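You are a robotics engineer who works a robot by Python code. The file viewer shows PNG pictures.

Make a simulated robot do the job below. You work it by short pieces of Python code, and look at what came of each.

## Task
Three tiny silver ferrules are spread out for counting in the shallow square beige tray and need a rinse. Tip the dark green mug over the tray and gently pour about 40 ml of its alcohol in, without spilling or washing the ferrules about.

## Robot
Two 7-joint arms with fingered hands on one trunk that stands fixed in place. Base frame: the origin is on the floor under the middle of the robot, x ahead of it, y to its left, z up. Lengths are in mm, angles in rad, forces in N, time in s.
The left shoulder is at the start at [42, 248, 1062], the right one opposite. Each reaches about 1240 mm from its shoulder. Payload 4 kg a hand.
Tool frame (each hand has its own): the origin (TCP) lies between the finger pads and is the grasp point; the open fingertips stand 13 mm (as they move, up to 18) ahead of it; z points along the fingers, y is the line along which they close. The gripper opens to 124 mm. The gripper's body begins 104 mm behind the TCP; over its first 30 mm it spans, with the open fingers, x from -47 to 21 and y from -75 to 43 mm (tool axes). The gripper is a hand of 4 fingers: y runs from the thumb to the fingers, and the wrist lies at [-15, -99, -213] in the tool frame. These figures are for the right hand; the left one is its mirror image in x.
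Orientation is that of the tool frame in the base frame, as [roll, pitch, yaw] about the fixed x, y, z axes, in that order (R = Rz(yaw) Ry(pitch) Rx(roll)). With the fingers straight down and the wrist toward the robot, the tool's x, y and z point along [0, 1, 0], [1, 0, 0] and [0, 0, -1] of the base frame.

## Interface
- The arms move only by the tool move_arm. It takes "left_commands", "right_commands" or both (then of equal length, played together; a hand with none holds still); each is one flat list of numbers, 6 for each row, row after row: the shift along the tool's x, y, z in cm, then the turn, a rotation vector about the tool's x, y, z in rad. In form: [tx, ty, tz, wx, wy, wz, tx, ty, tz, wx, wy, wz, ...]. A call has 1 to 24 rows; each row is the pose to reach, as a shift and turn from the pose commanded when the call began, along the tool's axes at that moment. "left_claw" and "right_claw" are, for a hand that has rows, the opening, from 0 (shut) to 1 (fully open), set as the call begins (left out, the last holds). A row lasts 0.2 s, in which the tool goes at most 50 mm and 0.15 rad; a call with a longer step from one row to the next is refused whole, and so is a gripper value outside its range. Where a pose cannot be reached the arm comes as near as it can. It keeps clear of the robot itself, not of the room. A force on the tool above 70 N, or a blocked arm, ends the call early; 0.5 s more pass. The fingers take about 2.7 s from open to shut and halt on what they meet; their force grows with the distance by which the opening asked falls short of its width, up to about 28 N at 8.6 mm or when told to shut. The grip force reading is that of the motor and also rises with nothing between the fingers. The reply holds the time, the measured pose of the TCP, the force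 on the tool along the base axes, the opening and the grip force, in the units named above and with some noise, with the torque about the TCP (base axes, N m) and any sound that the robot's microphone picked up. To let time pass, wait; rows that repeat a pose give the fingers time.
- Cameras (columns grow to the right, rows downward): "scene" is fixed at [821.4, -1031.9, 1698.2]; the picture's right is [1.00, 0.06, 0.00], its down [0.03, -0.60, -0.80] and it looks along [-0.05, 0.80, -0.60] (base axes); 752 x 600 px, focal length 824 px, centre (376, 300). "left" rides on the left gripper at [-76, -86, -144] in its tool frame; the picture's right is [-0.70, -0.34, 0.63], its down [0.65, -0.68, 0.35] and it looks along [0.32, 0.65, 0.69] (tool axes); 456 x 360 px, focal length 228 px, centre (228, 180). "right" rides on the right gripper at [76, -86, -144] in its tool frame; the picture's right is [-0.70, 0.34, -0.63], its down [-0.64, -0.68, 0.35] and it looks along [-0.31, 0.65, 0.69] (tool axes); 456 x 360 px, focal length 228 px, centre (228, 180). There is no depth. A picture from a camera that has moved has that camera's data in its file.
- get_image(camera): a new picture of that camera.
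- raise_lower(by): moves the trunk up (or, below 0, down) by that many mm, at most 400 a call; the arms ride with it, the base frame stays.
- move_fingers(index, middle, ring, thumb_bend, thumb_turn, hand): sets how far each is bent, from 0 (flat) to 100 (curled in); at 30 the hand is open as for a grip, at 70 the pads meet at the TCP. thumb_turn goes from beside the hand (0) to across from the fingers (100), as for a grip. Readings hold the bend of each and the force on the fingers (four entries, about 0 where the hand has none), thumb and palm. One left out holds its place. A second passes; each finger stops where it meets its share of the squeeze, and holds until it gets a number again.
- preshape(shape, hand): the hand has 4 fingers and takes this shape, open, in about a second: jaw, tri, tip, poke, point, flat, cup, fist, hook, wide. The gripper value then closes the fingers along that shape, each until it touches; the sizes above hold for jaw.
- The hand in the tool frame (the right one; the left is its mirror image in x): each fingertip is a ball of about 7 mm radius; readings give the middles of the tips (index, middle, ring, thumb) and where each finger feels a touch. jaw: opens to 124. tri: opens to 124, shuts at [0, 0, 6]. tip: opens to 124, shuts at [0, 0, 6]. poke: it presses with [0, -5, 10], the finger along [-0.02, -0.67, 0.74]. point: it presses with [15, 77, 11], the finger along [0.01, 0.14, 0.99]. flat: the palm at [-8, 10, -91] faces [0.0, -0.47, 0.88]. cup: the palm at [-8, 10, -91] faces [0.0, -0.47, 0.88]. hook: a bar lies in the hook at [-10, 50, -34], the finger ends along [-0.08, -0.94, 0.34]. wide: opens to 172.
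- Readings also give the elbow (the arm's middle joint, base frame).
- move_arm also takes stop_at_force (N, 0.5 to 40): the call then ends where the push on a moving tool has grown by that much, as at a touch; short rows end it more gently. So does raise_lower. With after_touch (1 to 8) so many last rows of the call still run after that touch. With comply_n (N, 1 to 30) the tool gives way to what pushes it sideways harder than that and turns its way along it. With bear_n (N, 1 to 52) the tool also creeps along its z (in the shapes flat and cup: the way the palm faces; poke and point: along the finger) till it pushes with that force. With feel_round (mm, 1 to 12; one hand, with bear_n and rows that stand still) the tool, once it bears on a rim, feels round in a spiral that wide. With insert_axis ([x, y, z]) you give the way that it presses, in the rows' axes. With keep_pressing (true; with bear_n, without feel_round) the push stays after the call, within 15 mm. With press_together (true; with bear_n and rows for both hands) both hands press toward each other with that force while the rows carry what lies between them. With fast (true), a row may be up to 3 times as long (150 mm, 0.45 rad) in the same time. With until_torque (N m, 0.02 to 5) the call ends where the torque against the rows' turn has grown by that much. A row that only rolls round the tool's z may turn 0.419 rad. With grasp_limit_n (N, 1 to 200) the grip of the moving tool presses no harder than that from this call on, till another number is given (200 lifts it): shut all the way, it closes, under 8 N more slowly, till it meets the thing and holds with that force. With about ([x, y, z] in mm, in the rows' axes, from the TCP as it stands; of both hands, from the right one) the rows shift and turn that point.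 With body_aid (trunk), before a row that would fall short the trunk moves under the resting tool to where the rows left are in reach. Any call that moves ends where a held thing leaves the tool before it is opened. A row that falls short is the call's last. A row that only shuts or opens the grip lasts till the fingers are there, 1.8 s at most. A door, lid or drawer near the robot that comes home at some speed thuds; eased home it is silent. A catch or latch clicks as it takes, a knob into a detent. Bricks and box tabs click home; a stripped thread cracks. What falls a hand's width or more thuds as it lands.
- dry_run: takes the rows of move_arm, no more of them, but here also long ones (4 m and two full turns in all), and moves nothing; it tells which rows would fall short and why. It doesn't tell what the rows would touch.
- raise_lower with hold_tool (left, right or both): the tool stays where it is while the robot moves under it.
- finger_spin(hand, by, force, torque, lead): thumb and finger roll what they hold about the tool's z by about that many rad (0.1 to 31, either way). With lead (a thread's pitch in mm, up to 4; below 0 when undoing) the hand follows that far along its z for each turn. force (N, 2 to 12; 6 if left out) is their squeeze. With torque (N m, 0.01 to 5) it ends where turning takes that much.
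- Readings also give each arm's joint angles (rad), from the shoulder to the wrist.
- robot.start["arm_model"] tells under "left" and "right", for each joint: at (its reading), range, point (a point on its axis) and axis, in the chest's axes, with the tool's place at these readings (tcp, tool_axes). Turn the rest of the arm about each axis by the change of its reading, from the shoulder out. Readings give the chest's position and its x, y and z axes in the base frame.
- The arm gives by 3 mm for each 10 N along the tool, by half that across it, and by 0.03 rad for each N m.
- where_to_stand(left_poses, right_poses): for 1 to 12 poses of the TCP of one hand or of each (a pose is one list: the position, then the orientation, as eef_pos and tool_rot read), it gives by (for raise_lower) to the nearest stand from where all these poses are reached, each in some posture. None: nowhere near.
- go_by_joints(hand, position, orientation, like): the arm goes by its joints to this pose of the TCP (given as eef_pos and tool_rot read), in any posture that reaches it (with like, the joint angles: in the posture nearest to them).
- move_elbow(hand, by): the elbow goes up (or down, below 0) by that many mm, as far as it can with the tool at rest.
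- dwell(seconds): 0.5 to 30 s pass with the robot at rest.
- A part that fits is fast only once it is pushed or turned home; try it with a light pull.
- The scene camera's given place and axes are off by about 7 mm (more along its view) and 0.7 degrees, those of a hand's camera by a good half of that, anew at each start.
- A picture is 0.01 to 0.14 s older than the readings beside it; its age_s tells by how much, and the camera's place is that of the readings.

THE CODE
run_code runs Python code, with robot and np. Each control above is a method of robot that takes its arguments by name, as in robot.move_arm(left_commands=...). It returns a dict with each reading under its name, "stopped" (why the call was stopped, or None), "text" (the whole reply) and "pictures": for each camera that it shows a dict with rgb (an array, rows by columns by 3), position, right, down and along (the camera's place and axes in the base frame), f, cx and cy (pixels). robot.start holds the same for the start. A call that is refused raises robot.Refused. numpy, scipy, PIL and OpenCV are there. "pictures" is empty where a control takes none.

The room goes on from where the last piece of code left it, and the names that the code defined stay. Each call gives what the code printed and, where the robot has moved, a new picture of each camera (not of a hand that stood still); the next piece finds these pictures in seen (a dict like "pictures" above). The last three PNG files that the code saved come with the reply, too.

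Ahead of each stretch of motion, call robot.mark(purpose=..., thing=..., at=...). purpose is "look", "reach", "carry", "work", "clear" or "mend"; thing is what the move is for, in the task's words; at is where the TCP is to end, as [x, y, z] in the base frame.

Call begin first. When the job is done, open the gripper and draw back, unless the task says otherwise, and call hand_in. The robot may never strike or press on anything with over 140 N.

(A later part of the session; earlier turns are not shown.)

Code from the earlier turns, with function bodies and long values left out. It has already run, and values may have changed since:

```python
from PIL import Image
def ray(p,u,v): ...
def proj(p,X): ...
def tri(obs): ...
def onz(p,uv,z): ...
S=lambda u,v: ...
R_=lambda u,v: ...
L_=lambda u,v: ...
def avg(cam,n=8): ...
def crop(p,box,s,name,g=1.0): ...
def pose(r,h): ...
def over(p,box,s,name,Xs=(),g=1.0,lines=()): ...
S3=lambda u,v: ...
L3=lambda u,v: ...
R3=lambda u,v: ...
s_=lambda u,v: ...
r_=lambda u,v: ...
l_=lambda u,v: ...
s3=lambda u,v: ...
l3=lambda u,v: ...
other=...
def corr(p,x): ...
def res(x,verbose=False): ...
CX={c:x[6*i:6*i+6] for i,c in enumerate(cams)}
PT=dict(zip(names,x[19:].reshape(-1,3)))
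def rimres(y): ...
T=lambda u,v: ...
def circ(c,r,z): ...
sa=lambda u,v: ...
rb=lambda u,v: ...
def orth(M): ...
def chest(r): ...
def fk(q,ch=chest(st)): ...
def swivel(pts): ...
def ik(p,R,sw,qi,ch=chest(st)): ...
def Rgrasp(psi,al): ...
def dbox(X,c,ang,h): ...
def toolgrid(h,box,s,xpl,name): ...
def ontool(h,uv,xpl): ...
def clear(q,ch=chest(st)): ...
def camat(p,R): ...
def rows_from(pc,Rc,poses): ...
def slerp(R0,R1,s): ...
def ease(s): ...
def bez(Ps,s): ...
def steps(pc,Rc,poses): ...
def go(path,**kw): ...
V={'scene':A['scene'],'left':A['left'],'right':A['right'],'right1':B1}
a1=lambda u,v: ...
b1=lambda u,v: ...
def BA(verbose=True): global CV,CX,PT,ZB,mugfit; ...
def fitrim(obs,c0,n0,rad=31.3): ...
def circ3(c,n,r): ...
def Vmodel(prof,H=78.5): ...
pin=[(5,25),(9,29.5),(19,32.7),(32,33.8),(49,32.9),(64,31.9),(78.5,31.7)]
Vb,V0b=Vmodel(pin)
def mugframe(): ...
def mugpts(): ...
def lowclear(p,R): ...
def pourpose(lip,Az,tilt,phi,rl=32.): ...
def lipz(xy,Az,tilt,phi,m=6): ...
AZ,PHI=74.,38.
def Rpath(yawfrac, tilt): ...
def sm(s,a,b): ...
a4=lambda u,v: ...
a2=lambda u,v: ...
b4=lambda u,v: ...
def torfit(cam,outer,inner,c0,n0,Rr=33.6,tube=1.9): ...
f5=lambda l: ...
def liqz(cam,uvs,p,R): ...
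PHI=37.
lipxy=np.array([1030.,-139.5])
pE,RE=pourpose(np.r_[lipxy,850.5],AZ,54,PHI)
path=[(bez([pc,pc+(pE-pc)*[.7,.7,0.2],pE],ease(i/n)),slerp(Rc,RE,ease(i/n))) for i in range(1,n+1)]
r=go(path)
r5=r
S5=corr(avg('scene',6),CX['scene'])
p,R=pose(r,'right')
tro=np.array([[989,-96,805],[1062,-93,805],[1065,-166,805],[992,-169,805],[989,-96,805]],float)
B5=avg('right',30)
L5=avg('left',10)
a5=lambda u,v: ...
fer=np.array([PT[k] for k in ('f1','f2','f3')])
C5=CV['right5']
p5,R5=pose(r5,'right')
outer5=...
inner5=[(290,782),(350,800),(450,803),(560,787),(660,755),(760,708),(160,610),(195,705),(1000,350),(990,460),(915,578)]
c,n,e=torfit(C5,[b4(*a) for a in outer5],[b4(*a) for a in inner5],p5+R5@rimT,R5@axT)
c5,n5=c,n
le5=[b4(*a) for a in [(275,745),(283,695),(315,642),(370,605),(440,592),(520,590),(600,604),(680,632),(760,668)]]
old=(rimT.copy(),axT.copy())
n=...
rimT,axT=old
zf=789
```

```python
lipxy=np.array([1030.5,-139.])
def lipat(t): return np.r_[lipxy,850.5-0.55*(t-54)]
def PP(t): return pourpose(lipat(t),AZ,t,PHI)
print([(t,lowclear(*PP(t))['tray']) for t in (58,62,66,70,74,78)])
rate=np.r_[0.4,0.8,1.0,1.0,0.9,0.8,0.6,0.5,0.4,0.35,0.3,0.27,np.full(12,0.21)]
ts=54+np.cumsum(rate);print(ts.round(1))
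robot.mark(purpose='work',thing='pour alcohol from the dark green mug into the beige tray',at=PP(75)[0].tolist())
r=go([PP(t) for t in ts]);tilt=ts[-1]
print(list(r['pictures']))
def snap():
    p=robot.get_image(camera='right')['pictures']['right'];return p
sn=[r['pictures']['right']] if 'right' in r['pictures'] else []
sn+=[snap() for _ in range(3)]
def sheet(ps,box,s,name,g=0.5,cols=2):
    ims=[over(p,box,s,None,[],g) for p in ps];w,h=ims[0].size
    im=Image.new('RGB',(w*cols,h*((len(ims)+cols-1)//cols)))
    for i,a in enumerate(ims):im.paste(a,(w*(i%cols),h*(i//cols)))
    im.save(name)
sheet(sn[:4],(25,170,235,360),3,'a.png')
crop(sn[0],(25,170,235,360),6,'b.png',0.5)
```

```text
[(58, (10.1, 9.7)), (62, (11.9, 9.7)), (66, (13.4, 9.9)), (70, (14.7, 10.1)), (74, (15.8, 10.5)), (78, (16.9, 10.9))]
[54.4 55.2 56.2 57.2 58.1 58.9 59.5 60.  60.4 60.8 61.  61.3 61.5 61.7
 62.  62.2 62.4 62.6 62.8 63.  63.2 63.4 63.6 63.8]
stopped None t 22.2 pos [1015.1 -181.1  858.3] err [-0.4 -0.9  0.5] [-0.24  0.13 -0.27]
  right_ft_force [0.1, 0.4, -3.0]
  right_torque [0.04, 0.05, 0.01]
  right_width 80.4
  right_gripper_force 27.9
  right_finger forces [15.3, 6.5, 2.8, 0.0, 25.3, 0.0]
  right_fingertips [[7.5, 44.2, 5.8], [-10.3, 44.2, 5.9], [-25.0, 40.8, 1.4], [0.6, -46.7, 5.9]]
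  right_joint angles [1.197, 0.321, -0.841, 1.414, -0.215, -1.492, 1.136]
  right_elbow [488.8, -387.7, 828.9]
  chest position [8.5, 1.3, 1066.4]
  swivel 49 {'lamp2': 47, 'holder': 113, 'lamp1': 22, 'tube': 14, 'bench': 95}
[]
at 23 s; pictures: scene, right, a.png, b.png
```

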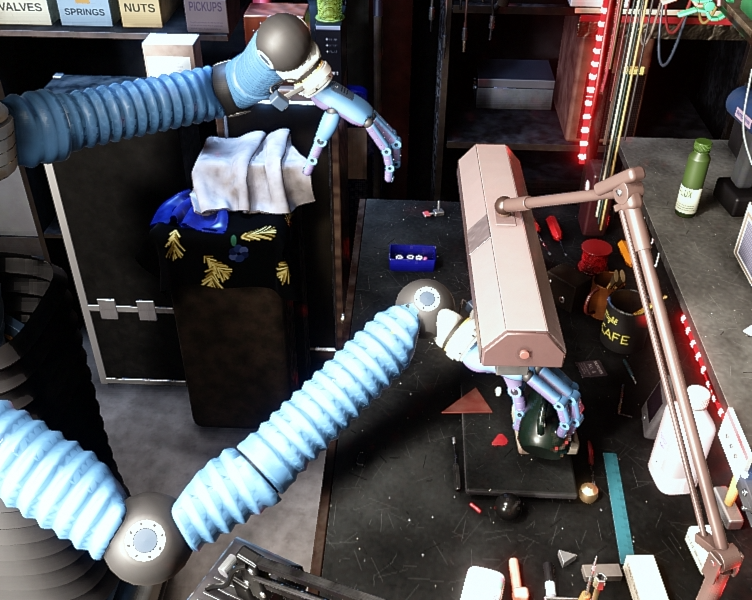

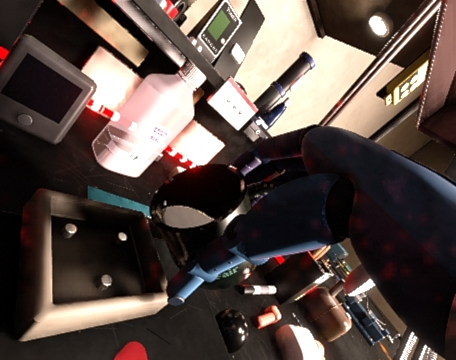

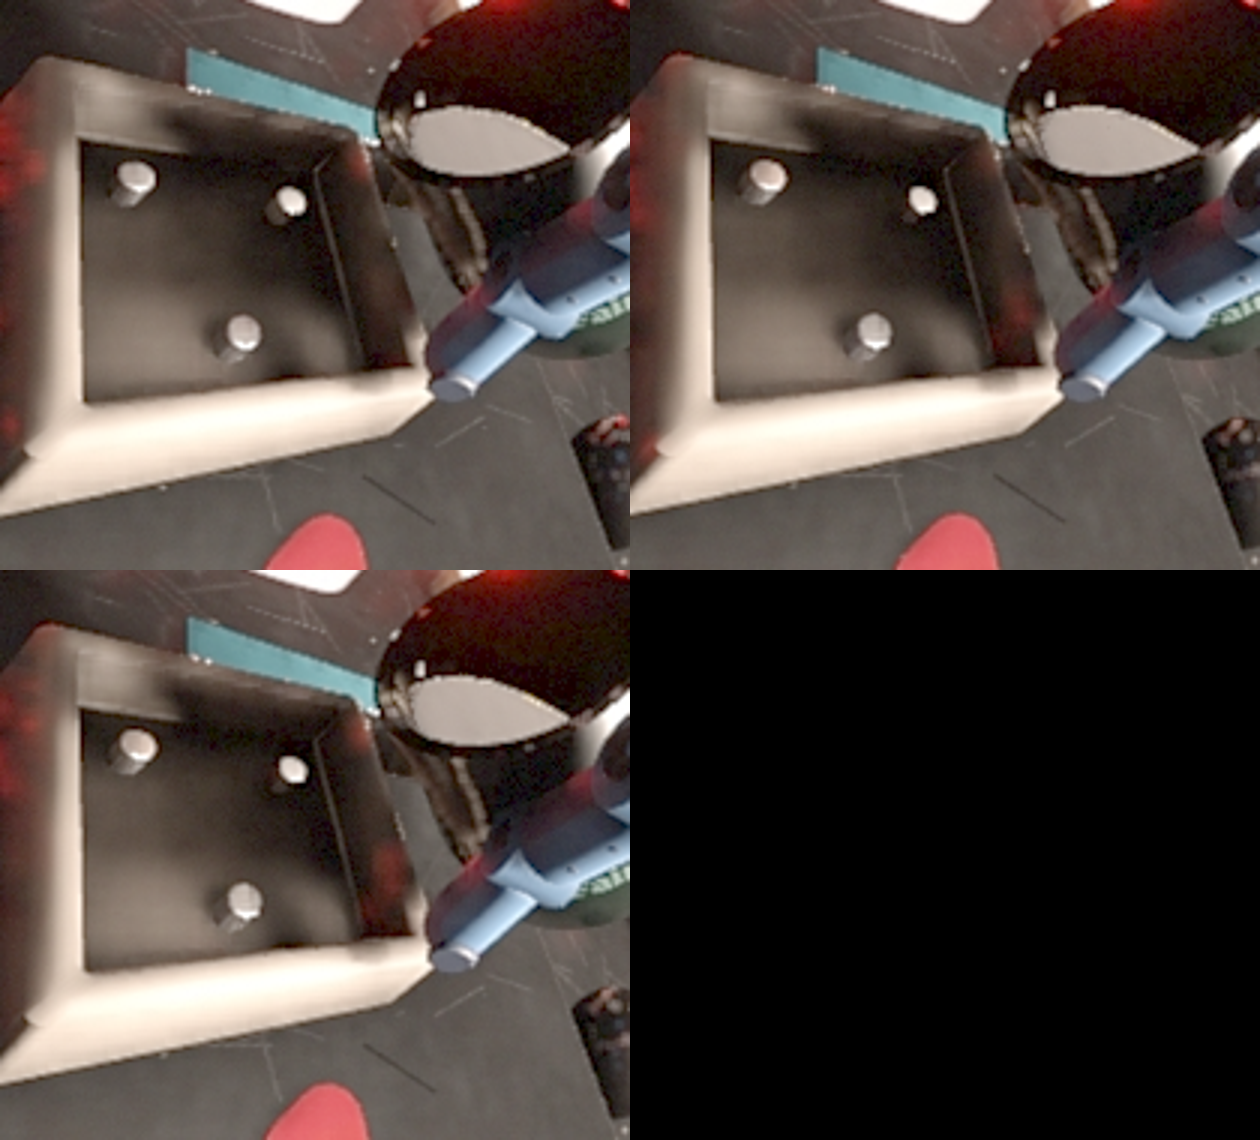

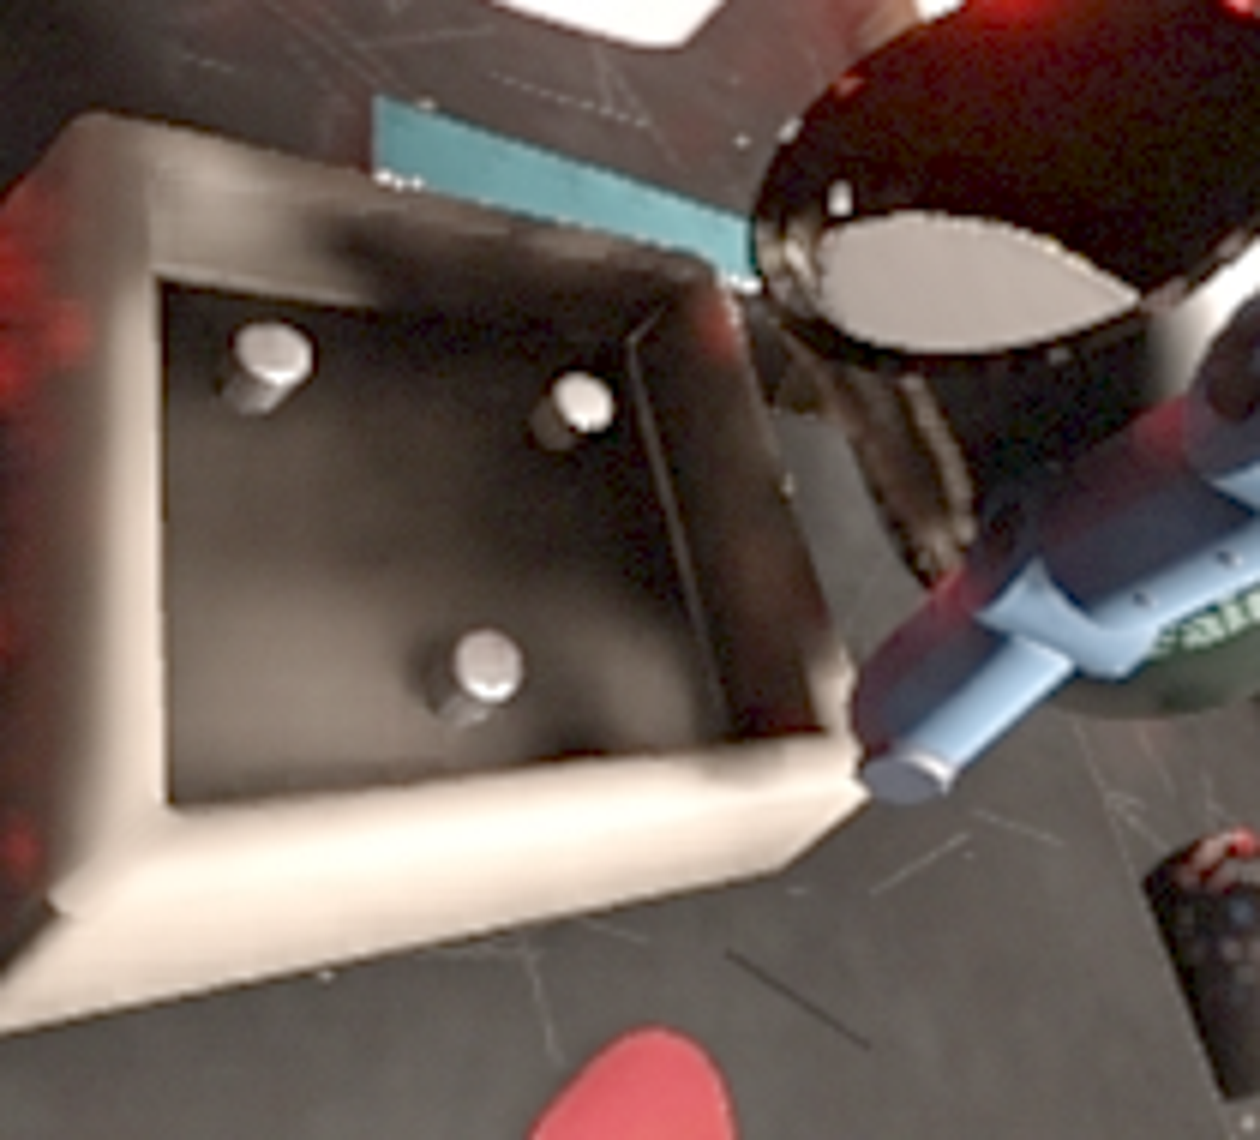

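```python
r6=r;B6=avg('right',24);C6=corr(B6,CX['right']);p6,R6=pose(r6,'right')
rimT=np.array([29.3,5.3,-14.9]);axT=np.array([0.858,0.03,-0.512]);axT/=np.linalg.norm(axT)
def lippt(p,R):
    n=R@axT;dn=np.array([0,0,-1.])+n*n[2];dn/=np.linalg.norm(dn);return p+R@rimT+31.7*dn,np.degrees(np.arccos(n[2]))
print(lippt(p6,R6))
def levelcurve(p,R,z):
    c=p+R@rimT;n=R@axT;dn=np.array([0,0,-1.])+n*n[2];dn/=np.linalg.norm(dn);w=np.cross(n,dn);a=[];b=[]
    for h in np.arange(5,78.6,.25):
        rr_=np.interp(h,*zip(*pin));cc=c+n*(h-78.5);x=(z-cc[2])/dn[2]
        if abs(x)<rr_: y=np.sqrt(rr_**2-x*x);a.append(cc+dn*x+w*y);b.append(cc+dn*x-w*y)
    return np.array(a+b[::-1])
lp,t=lippt(p6,R6)
over(C6,(140,170,230,250),14,'a.png',[lp],0.45,[levelcurve(p6,R6,lp[2]),levelcurve(p6,R6,lp[2]-3)])
crop(B6,(140,170,230,250),14,'b.png',0.45)
```

```text
(array([1031.47465936, -140.68056025,  845.51389902]), np.float64(63.227523528508016))
at 23 s; pictures: a.png, b.png
```

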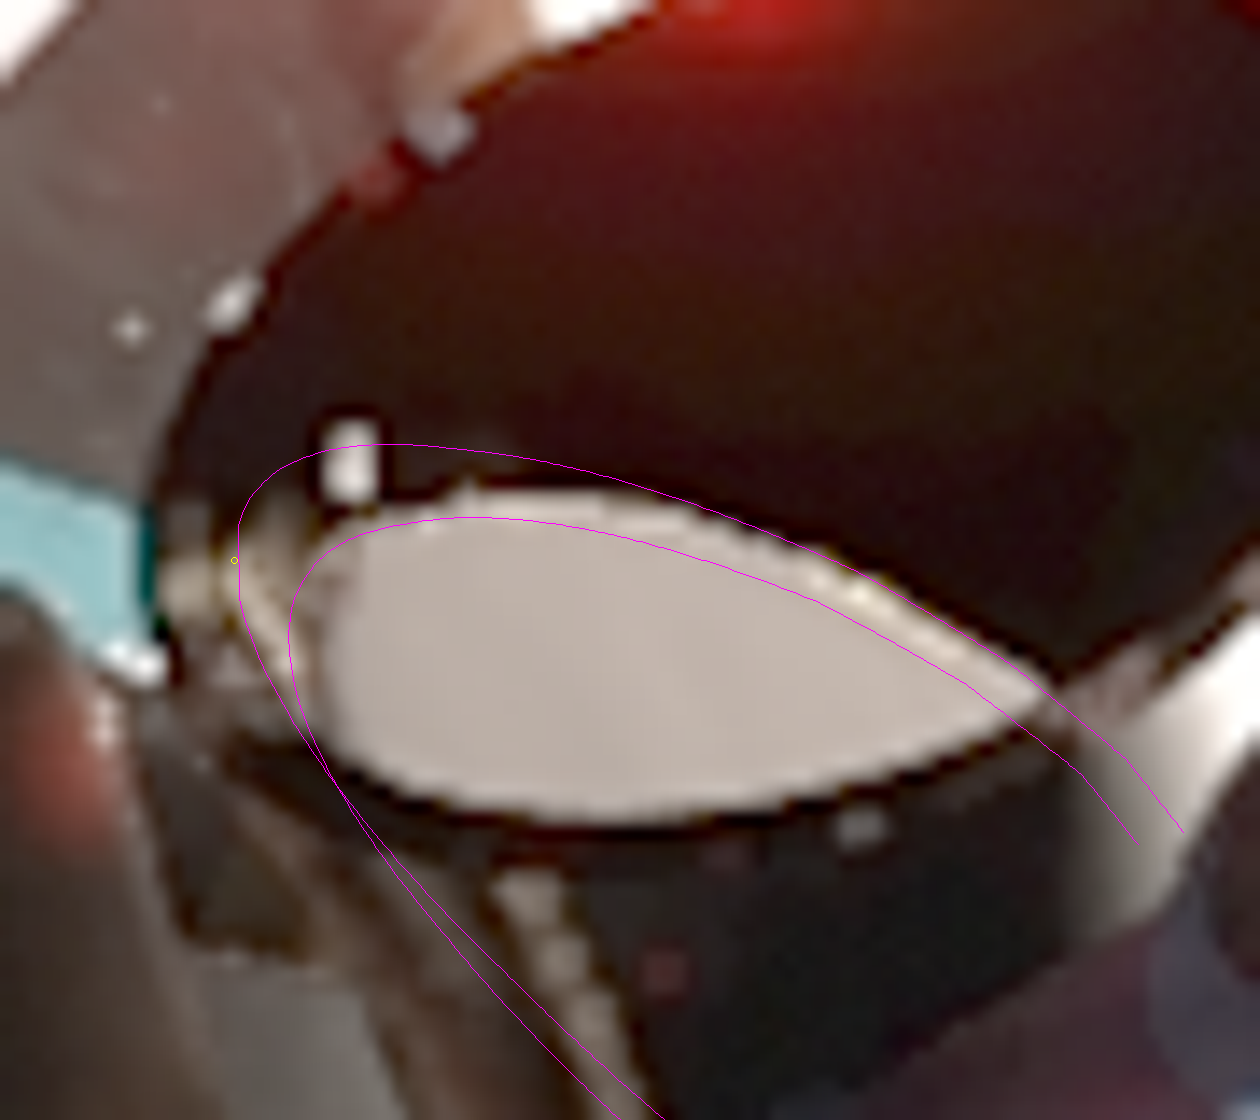

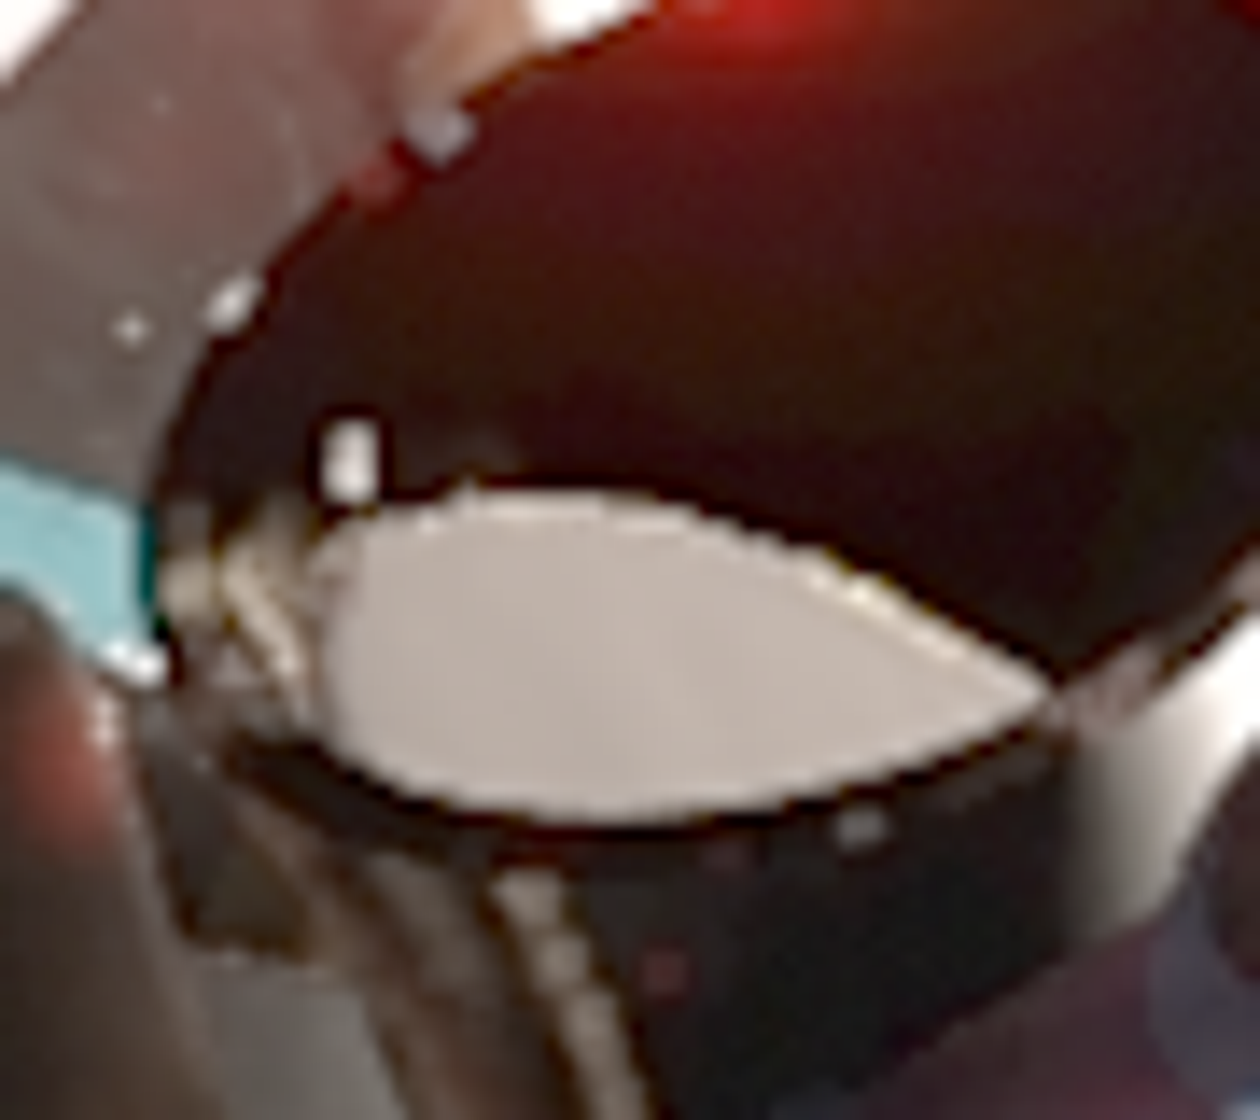

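```python
meas=(rimT.copy(),axT.copy());rimT,axT=old
def lipat(t): return np.r_[lipxy,850.5-0.55*(t-54)-2.0*np.clip((t-63.8)/4,0,1)]
ts=tilt+0.175*np.arange(1,25)
r=go([PP(t) for t in ts]);tilt=ts[-1];r7=r
sn=[snap() for _ in range(4)]
sheet(sn[:4],(15,170,225,360),3,'a.png')
crop(sn[0],(15,170,225,360),6,'b.png',0.5)
```

```text
stopped None t 27.9 pos [1014.4 -178.8  855.6] err [-1.4  0.4 -1.1] [-0.22 -0.22 -0.17]
  right_ft_force [-0.3, 0.5, -3.9]
  right_torque [0.03, 0.01, -0.02]
  right_width 80.4
  right_gripper_force 27.9
  right_finger forces [16.4, 7.4, 2.8, 0.0, 27.7, 0.0]
  right_fingertips [[8.5, 44.4, 5.2], [-9.0, 44.0, 5.4], [-25.8, 41.4, 1.4], [-0.7, -48.7, 4.8]]
  right_joint angles [1.208, 0.314, -0.871, 1.398, -0.241, -1.506, 1.098]
  right_elbow [491.2, -381.9, 833.6]
  chest position [8.5, 1.3, 1066.4]
  swivel 50 {'lamp2': 48, 'holder': 115, 'lamp1': 27, 'tube': 17, 'bench': 93}
at 29 s; pictures: scene, right, a.png, b.png
```

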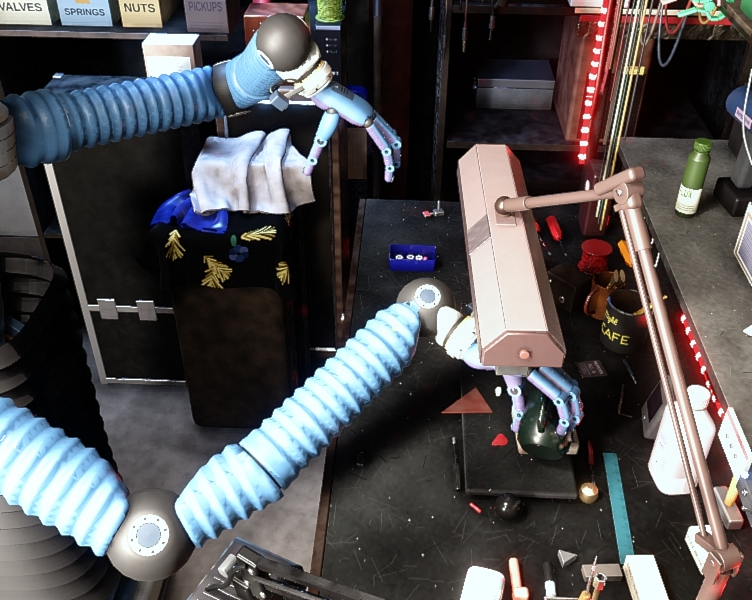

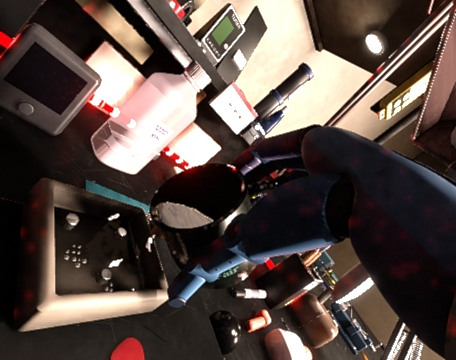

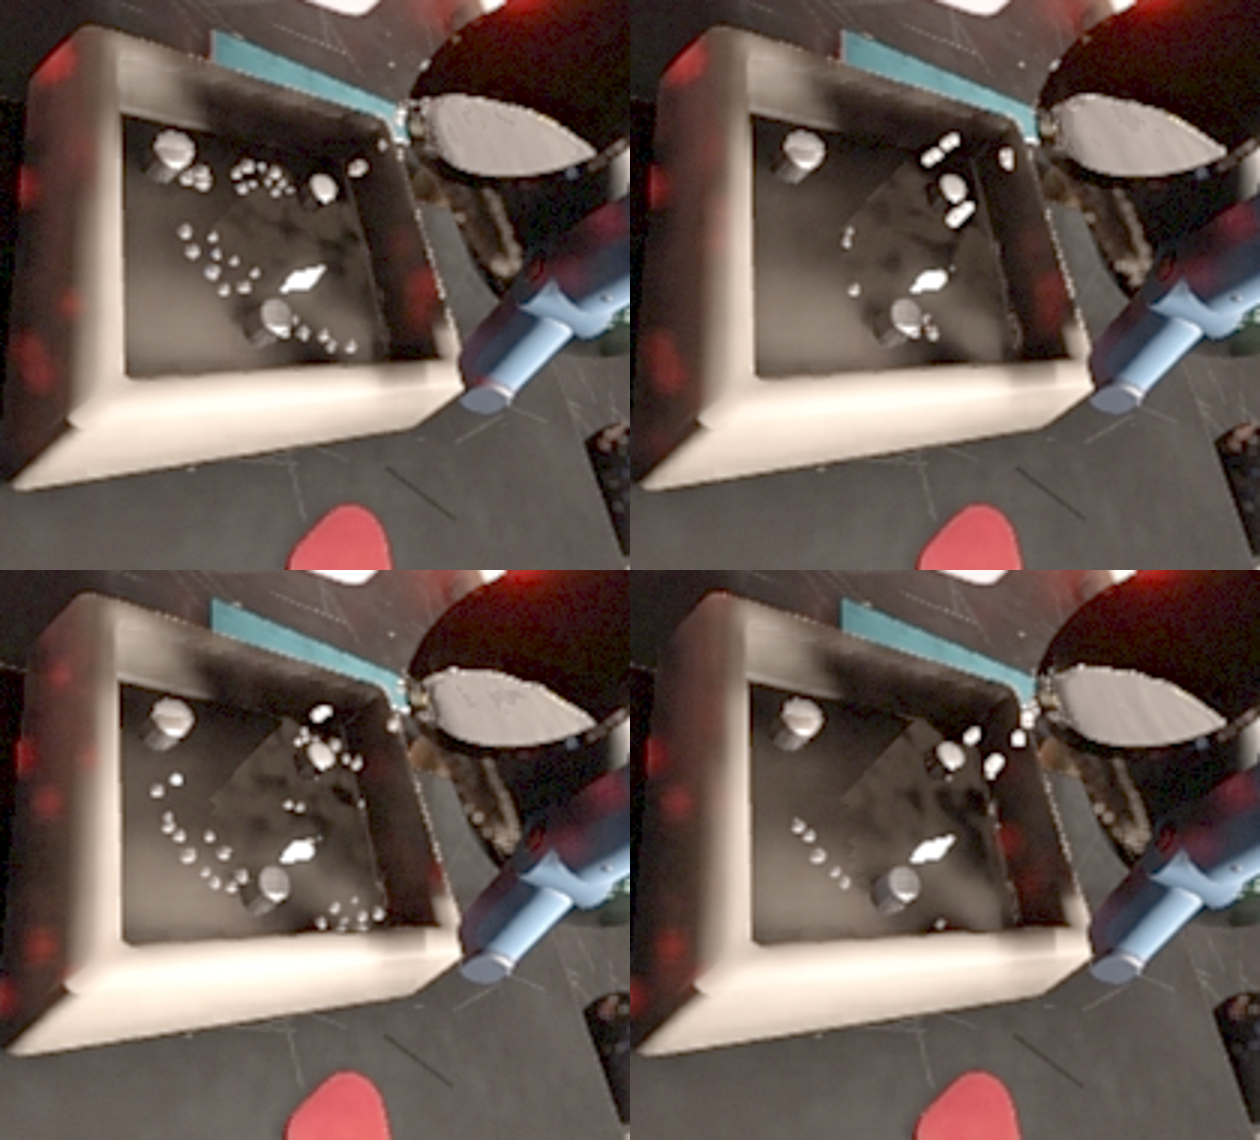

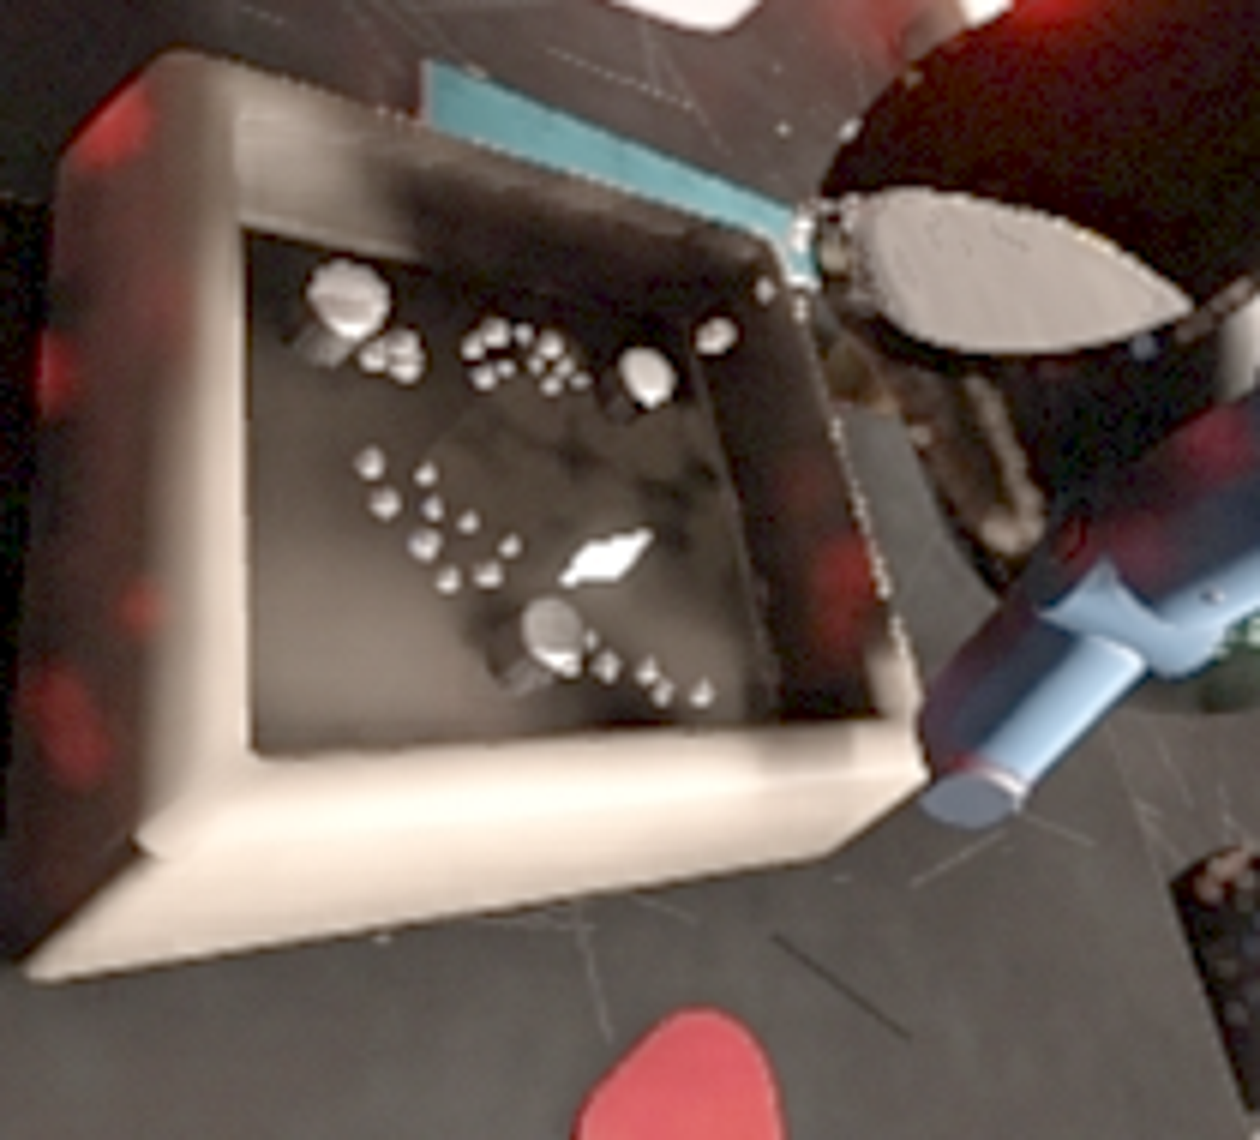

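```python
sn2=[snap() for _ in range(6)]
p7,R7=pose(r7,'right')
rimT,axT=meas;lp,t=lippt(p7,R7);rimT,axT=old;print(lp,t)
c=corr(sn2[-1],CX['right'])
over(c,(15,170,225,360),6,'a.png',list(fer)+[np.r_[lp[:2],z] for z in (789,800,820,lp[2])]+[np.array([1033,-131,789.])],0.5)
sheet(sn2[:4],(15,170,225,360),3,'b.png')
Sx=avg('scene',3);Lx=avg('left',3)
a=over(Sx,(470,370,610,500),5,None,[],0.6);b=over(Lx,(330,0,456,100),5,None,[],0.5)
im=Image.new('RGB',(1330,650));im.paste(a,(0,0));im.paste(b,(700,0));im.save('c.png')
```

```text
[1030.33164354 -139.30784709  839.78115369] 67.31465620500515
at 34 s; pictures: a.png, b.png, c.png
```

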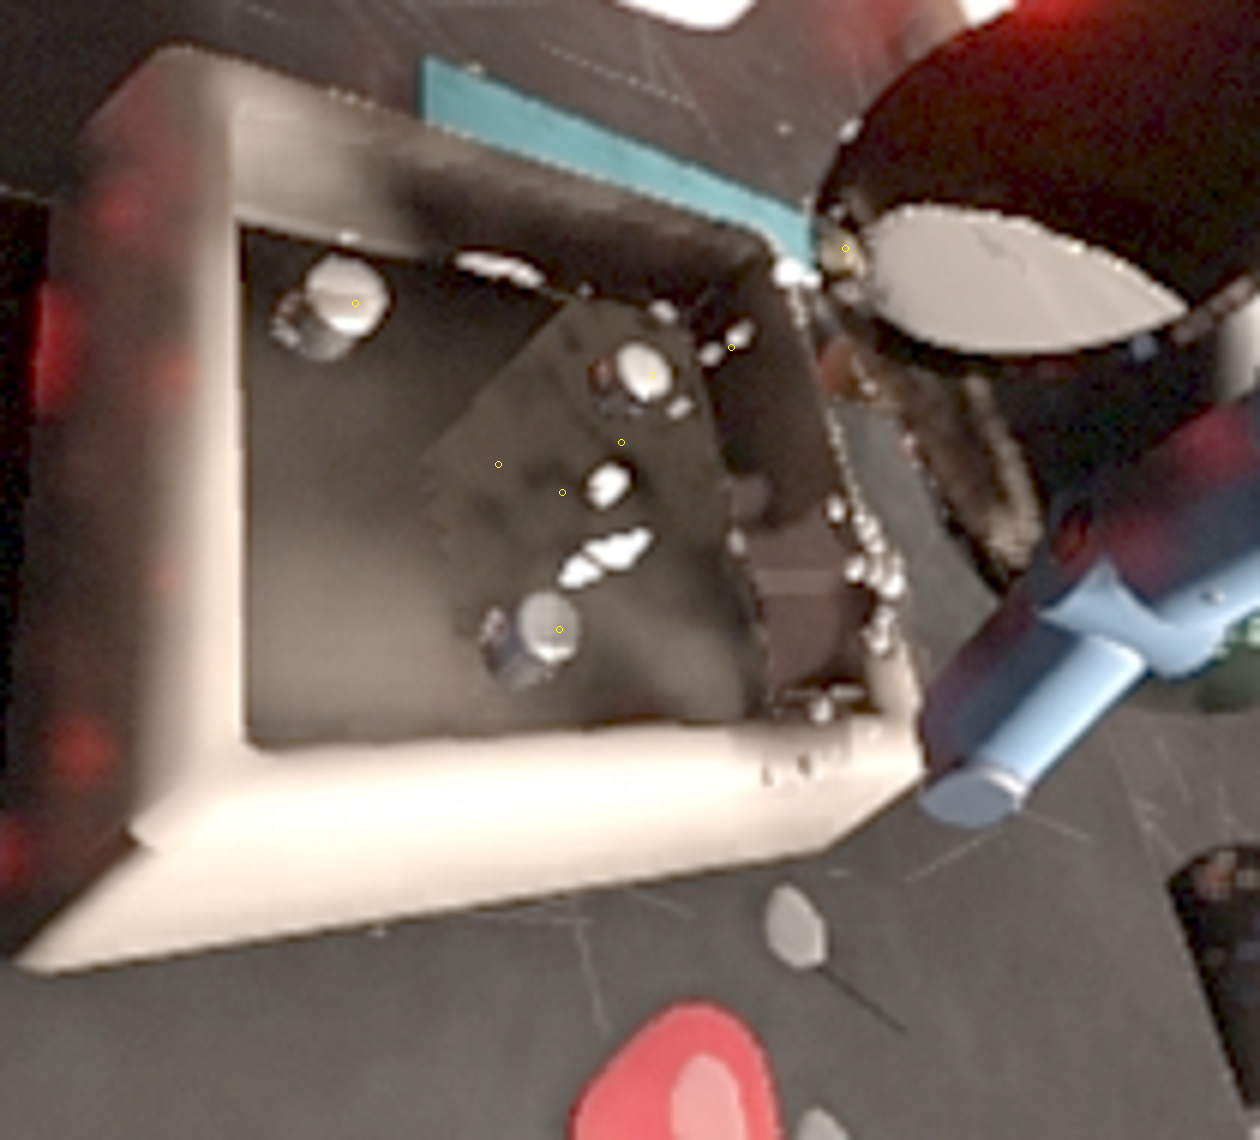

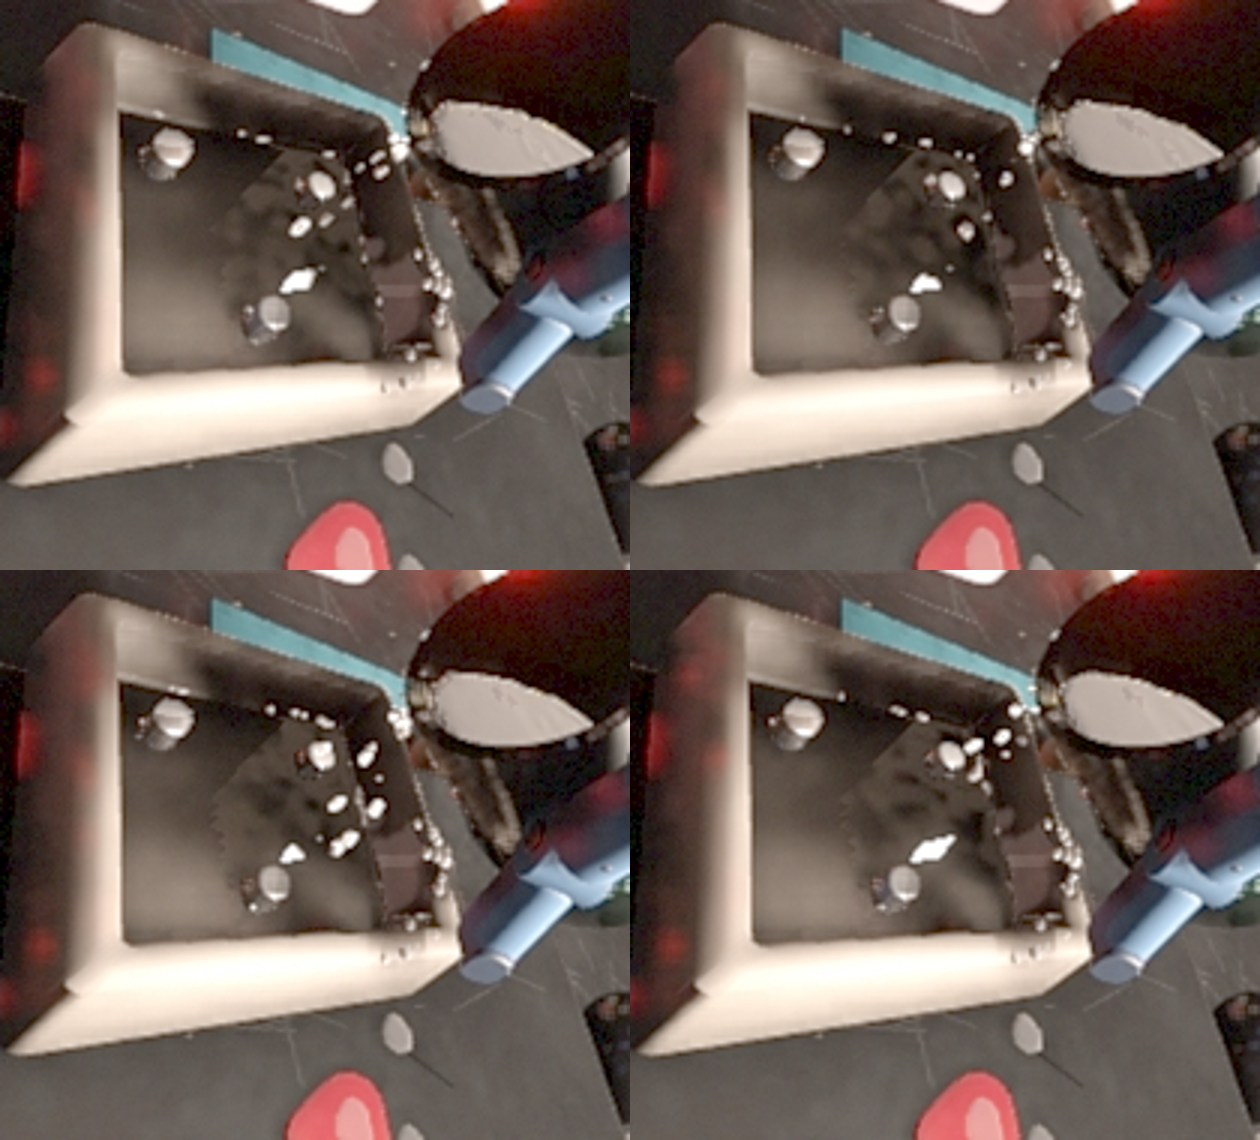

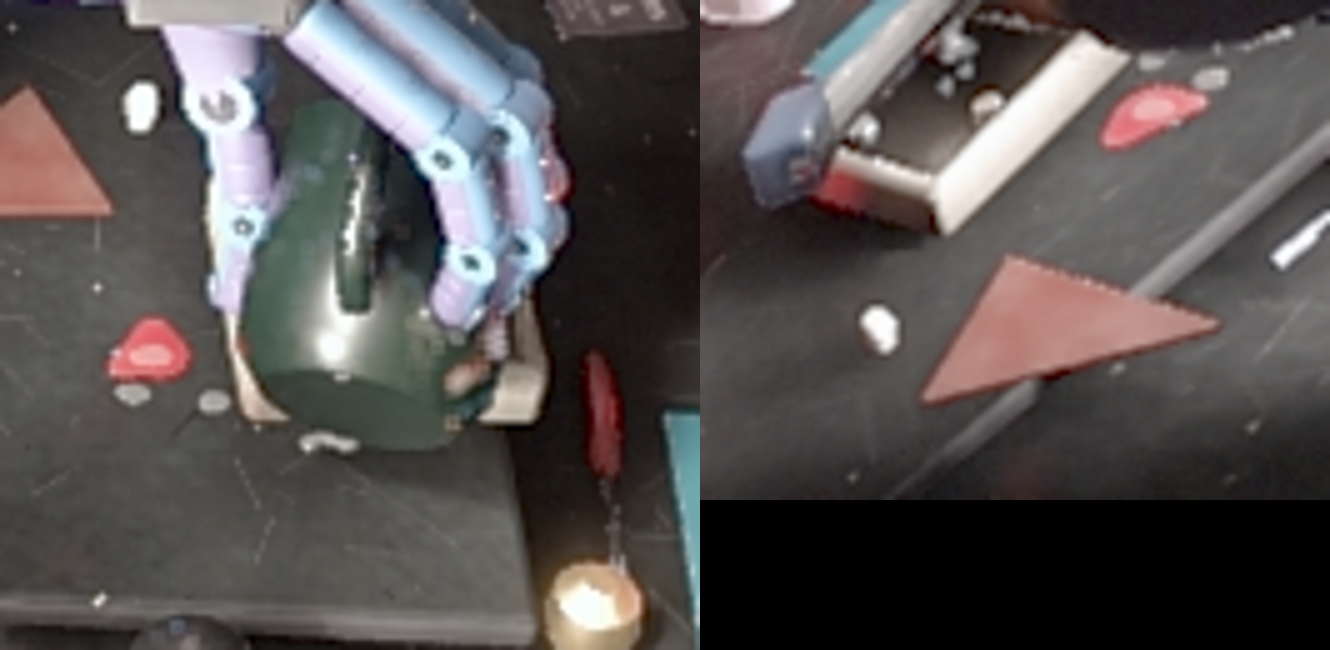

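```python
sheet(sn+sn2[:2],(95,190,185,300),5,'a.png',0.5,3)
sheet(sn2[2:]+[seen['right']],(95,190,185,300),5,'b.png',0.5,3)
c=corr(sn2[-1],CX['right'])
f6=lambda u,v:(15+u/6,170+v/6)
for nm,uv,z in [('spot',(797,928),786),('pick',(708,1105),787),('rimdrops',(875,560),805),('rimdrops2',(790,770),805),('patch',(800,620),797),('patch top',(745,490),793)]: print(nm,onz(c,f6(*uv),z).round(0))
cs=corr(Sx,CX['scene'])
for uv in [(214,402),(132,394),(315,440),(345,447)]: print(onz(cs,(470+uv[0]/5,370+uv[1]/5),786).round(0))
print([p['age_s'] for p in sn+sn2])
crop(Sx,(485,425,585,480),12,'c.png',0.6)
```

```text
spot [ 978. -166.  786.]
pick [ 962. -150.  787.]
rimdrops [1015. -172.  805.]
rimdrops2 [ 987. -151.  805.]
patch [1010. -165.  797.]
patch top [1032. -165.  793.]
[ 978. -172.  786.]
[ 953. -170.  786.]
[1006. -185.  786.]
[1015. -188.  786.]
[0.077, 0.084, 0.091, 0.088, 0.067, 0.074, 0.08, 0.087, 0.084, 0.091]
at 34 s; pictures: a.png, b.png, c.png
```

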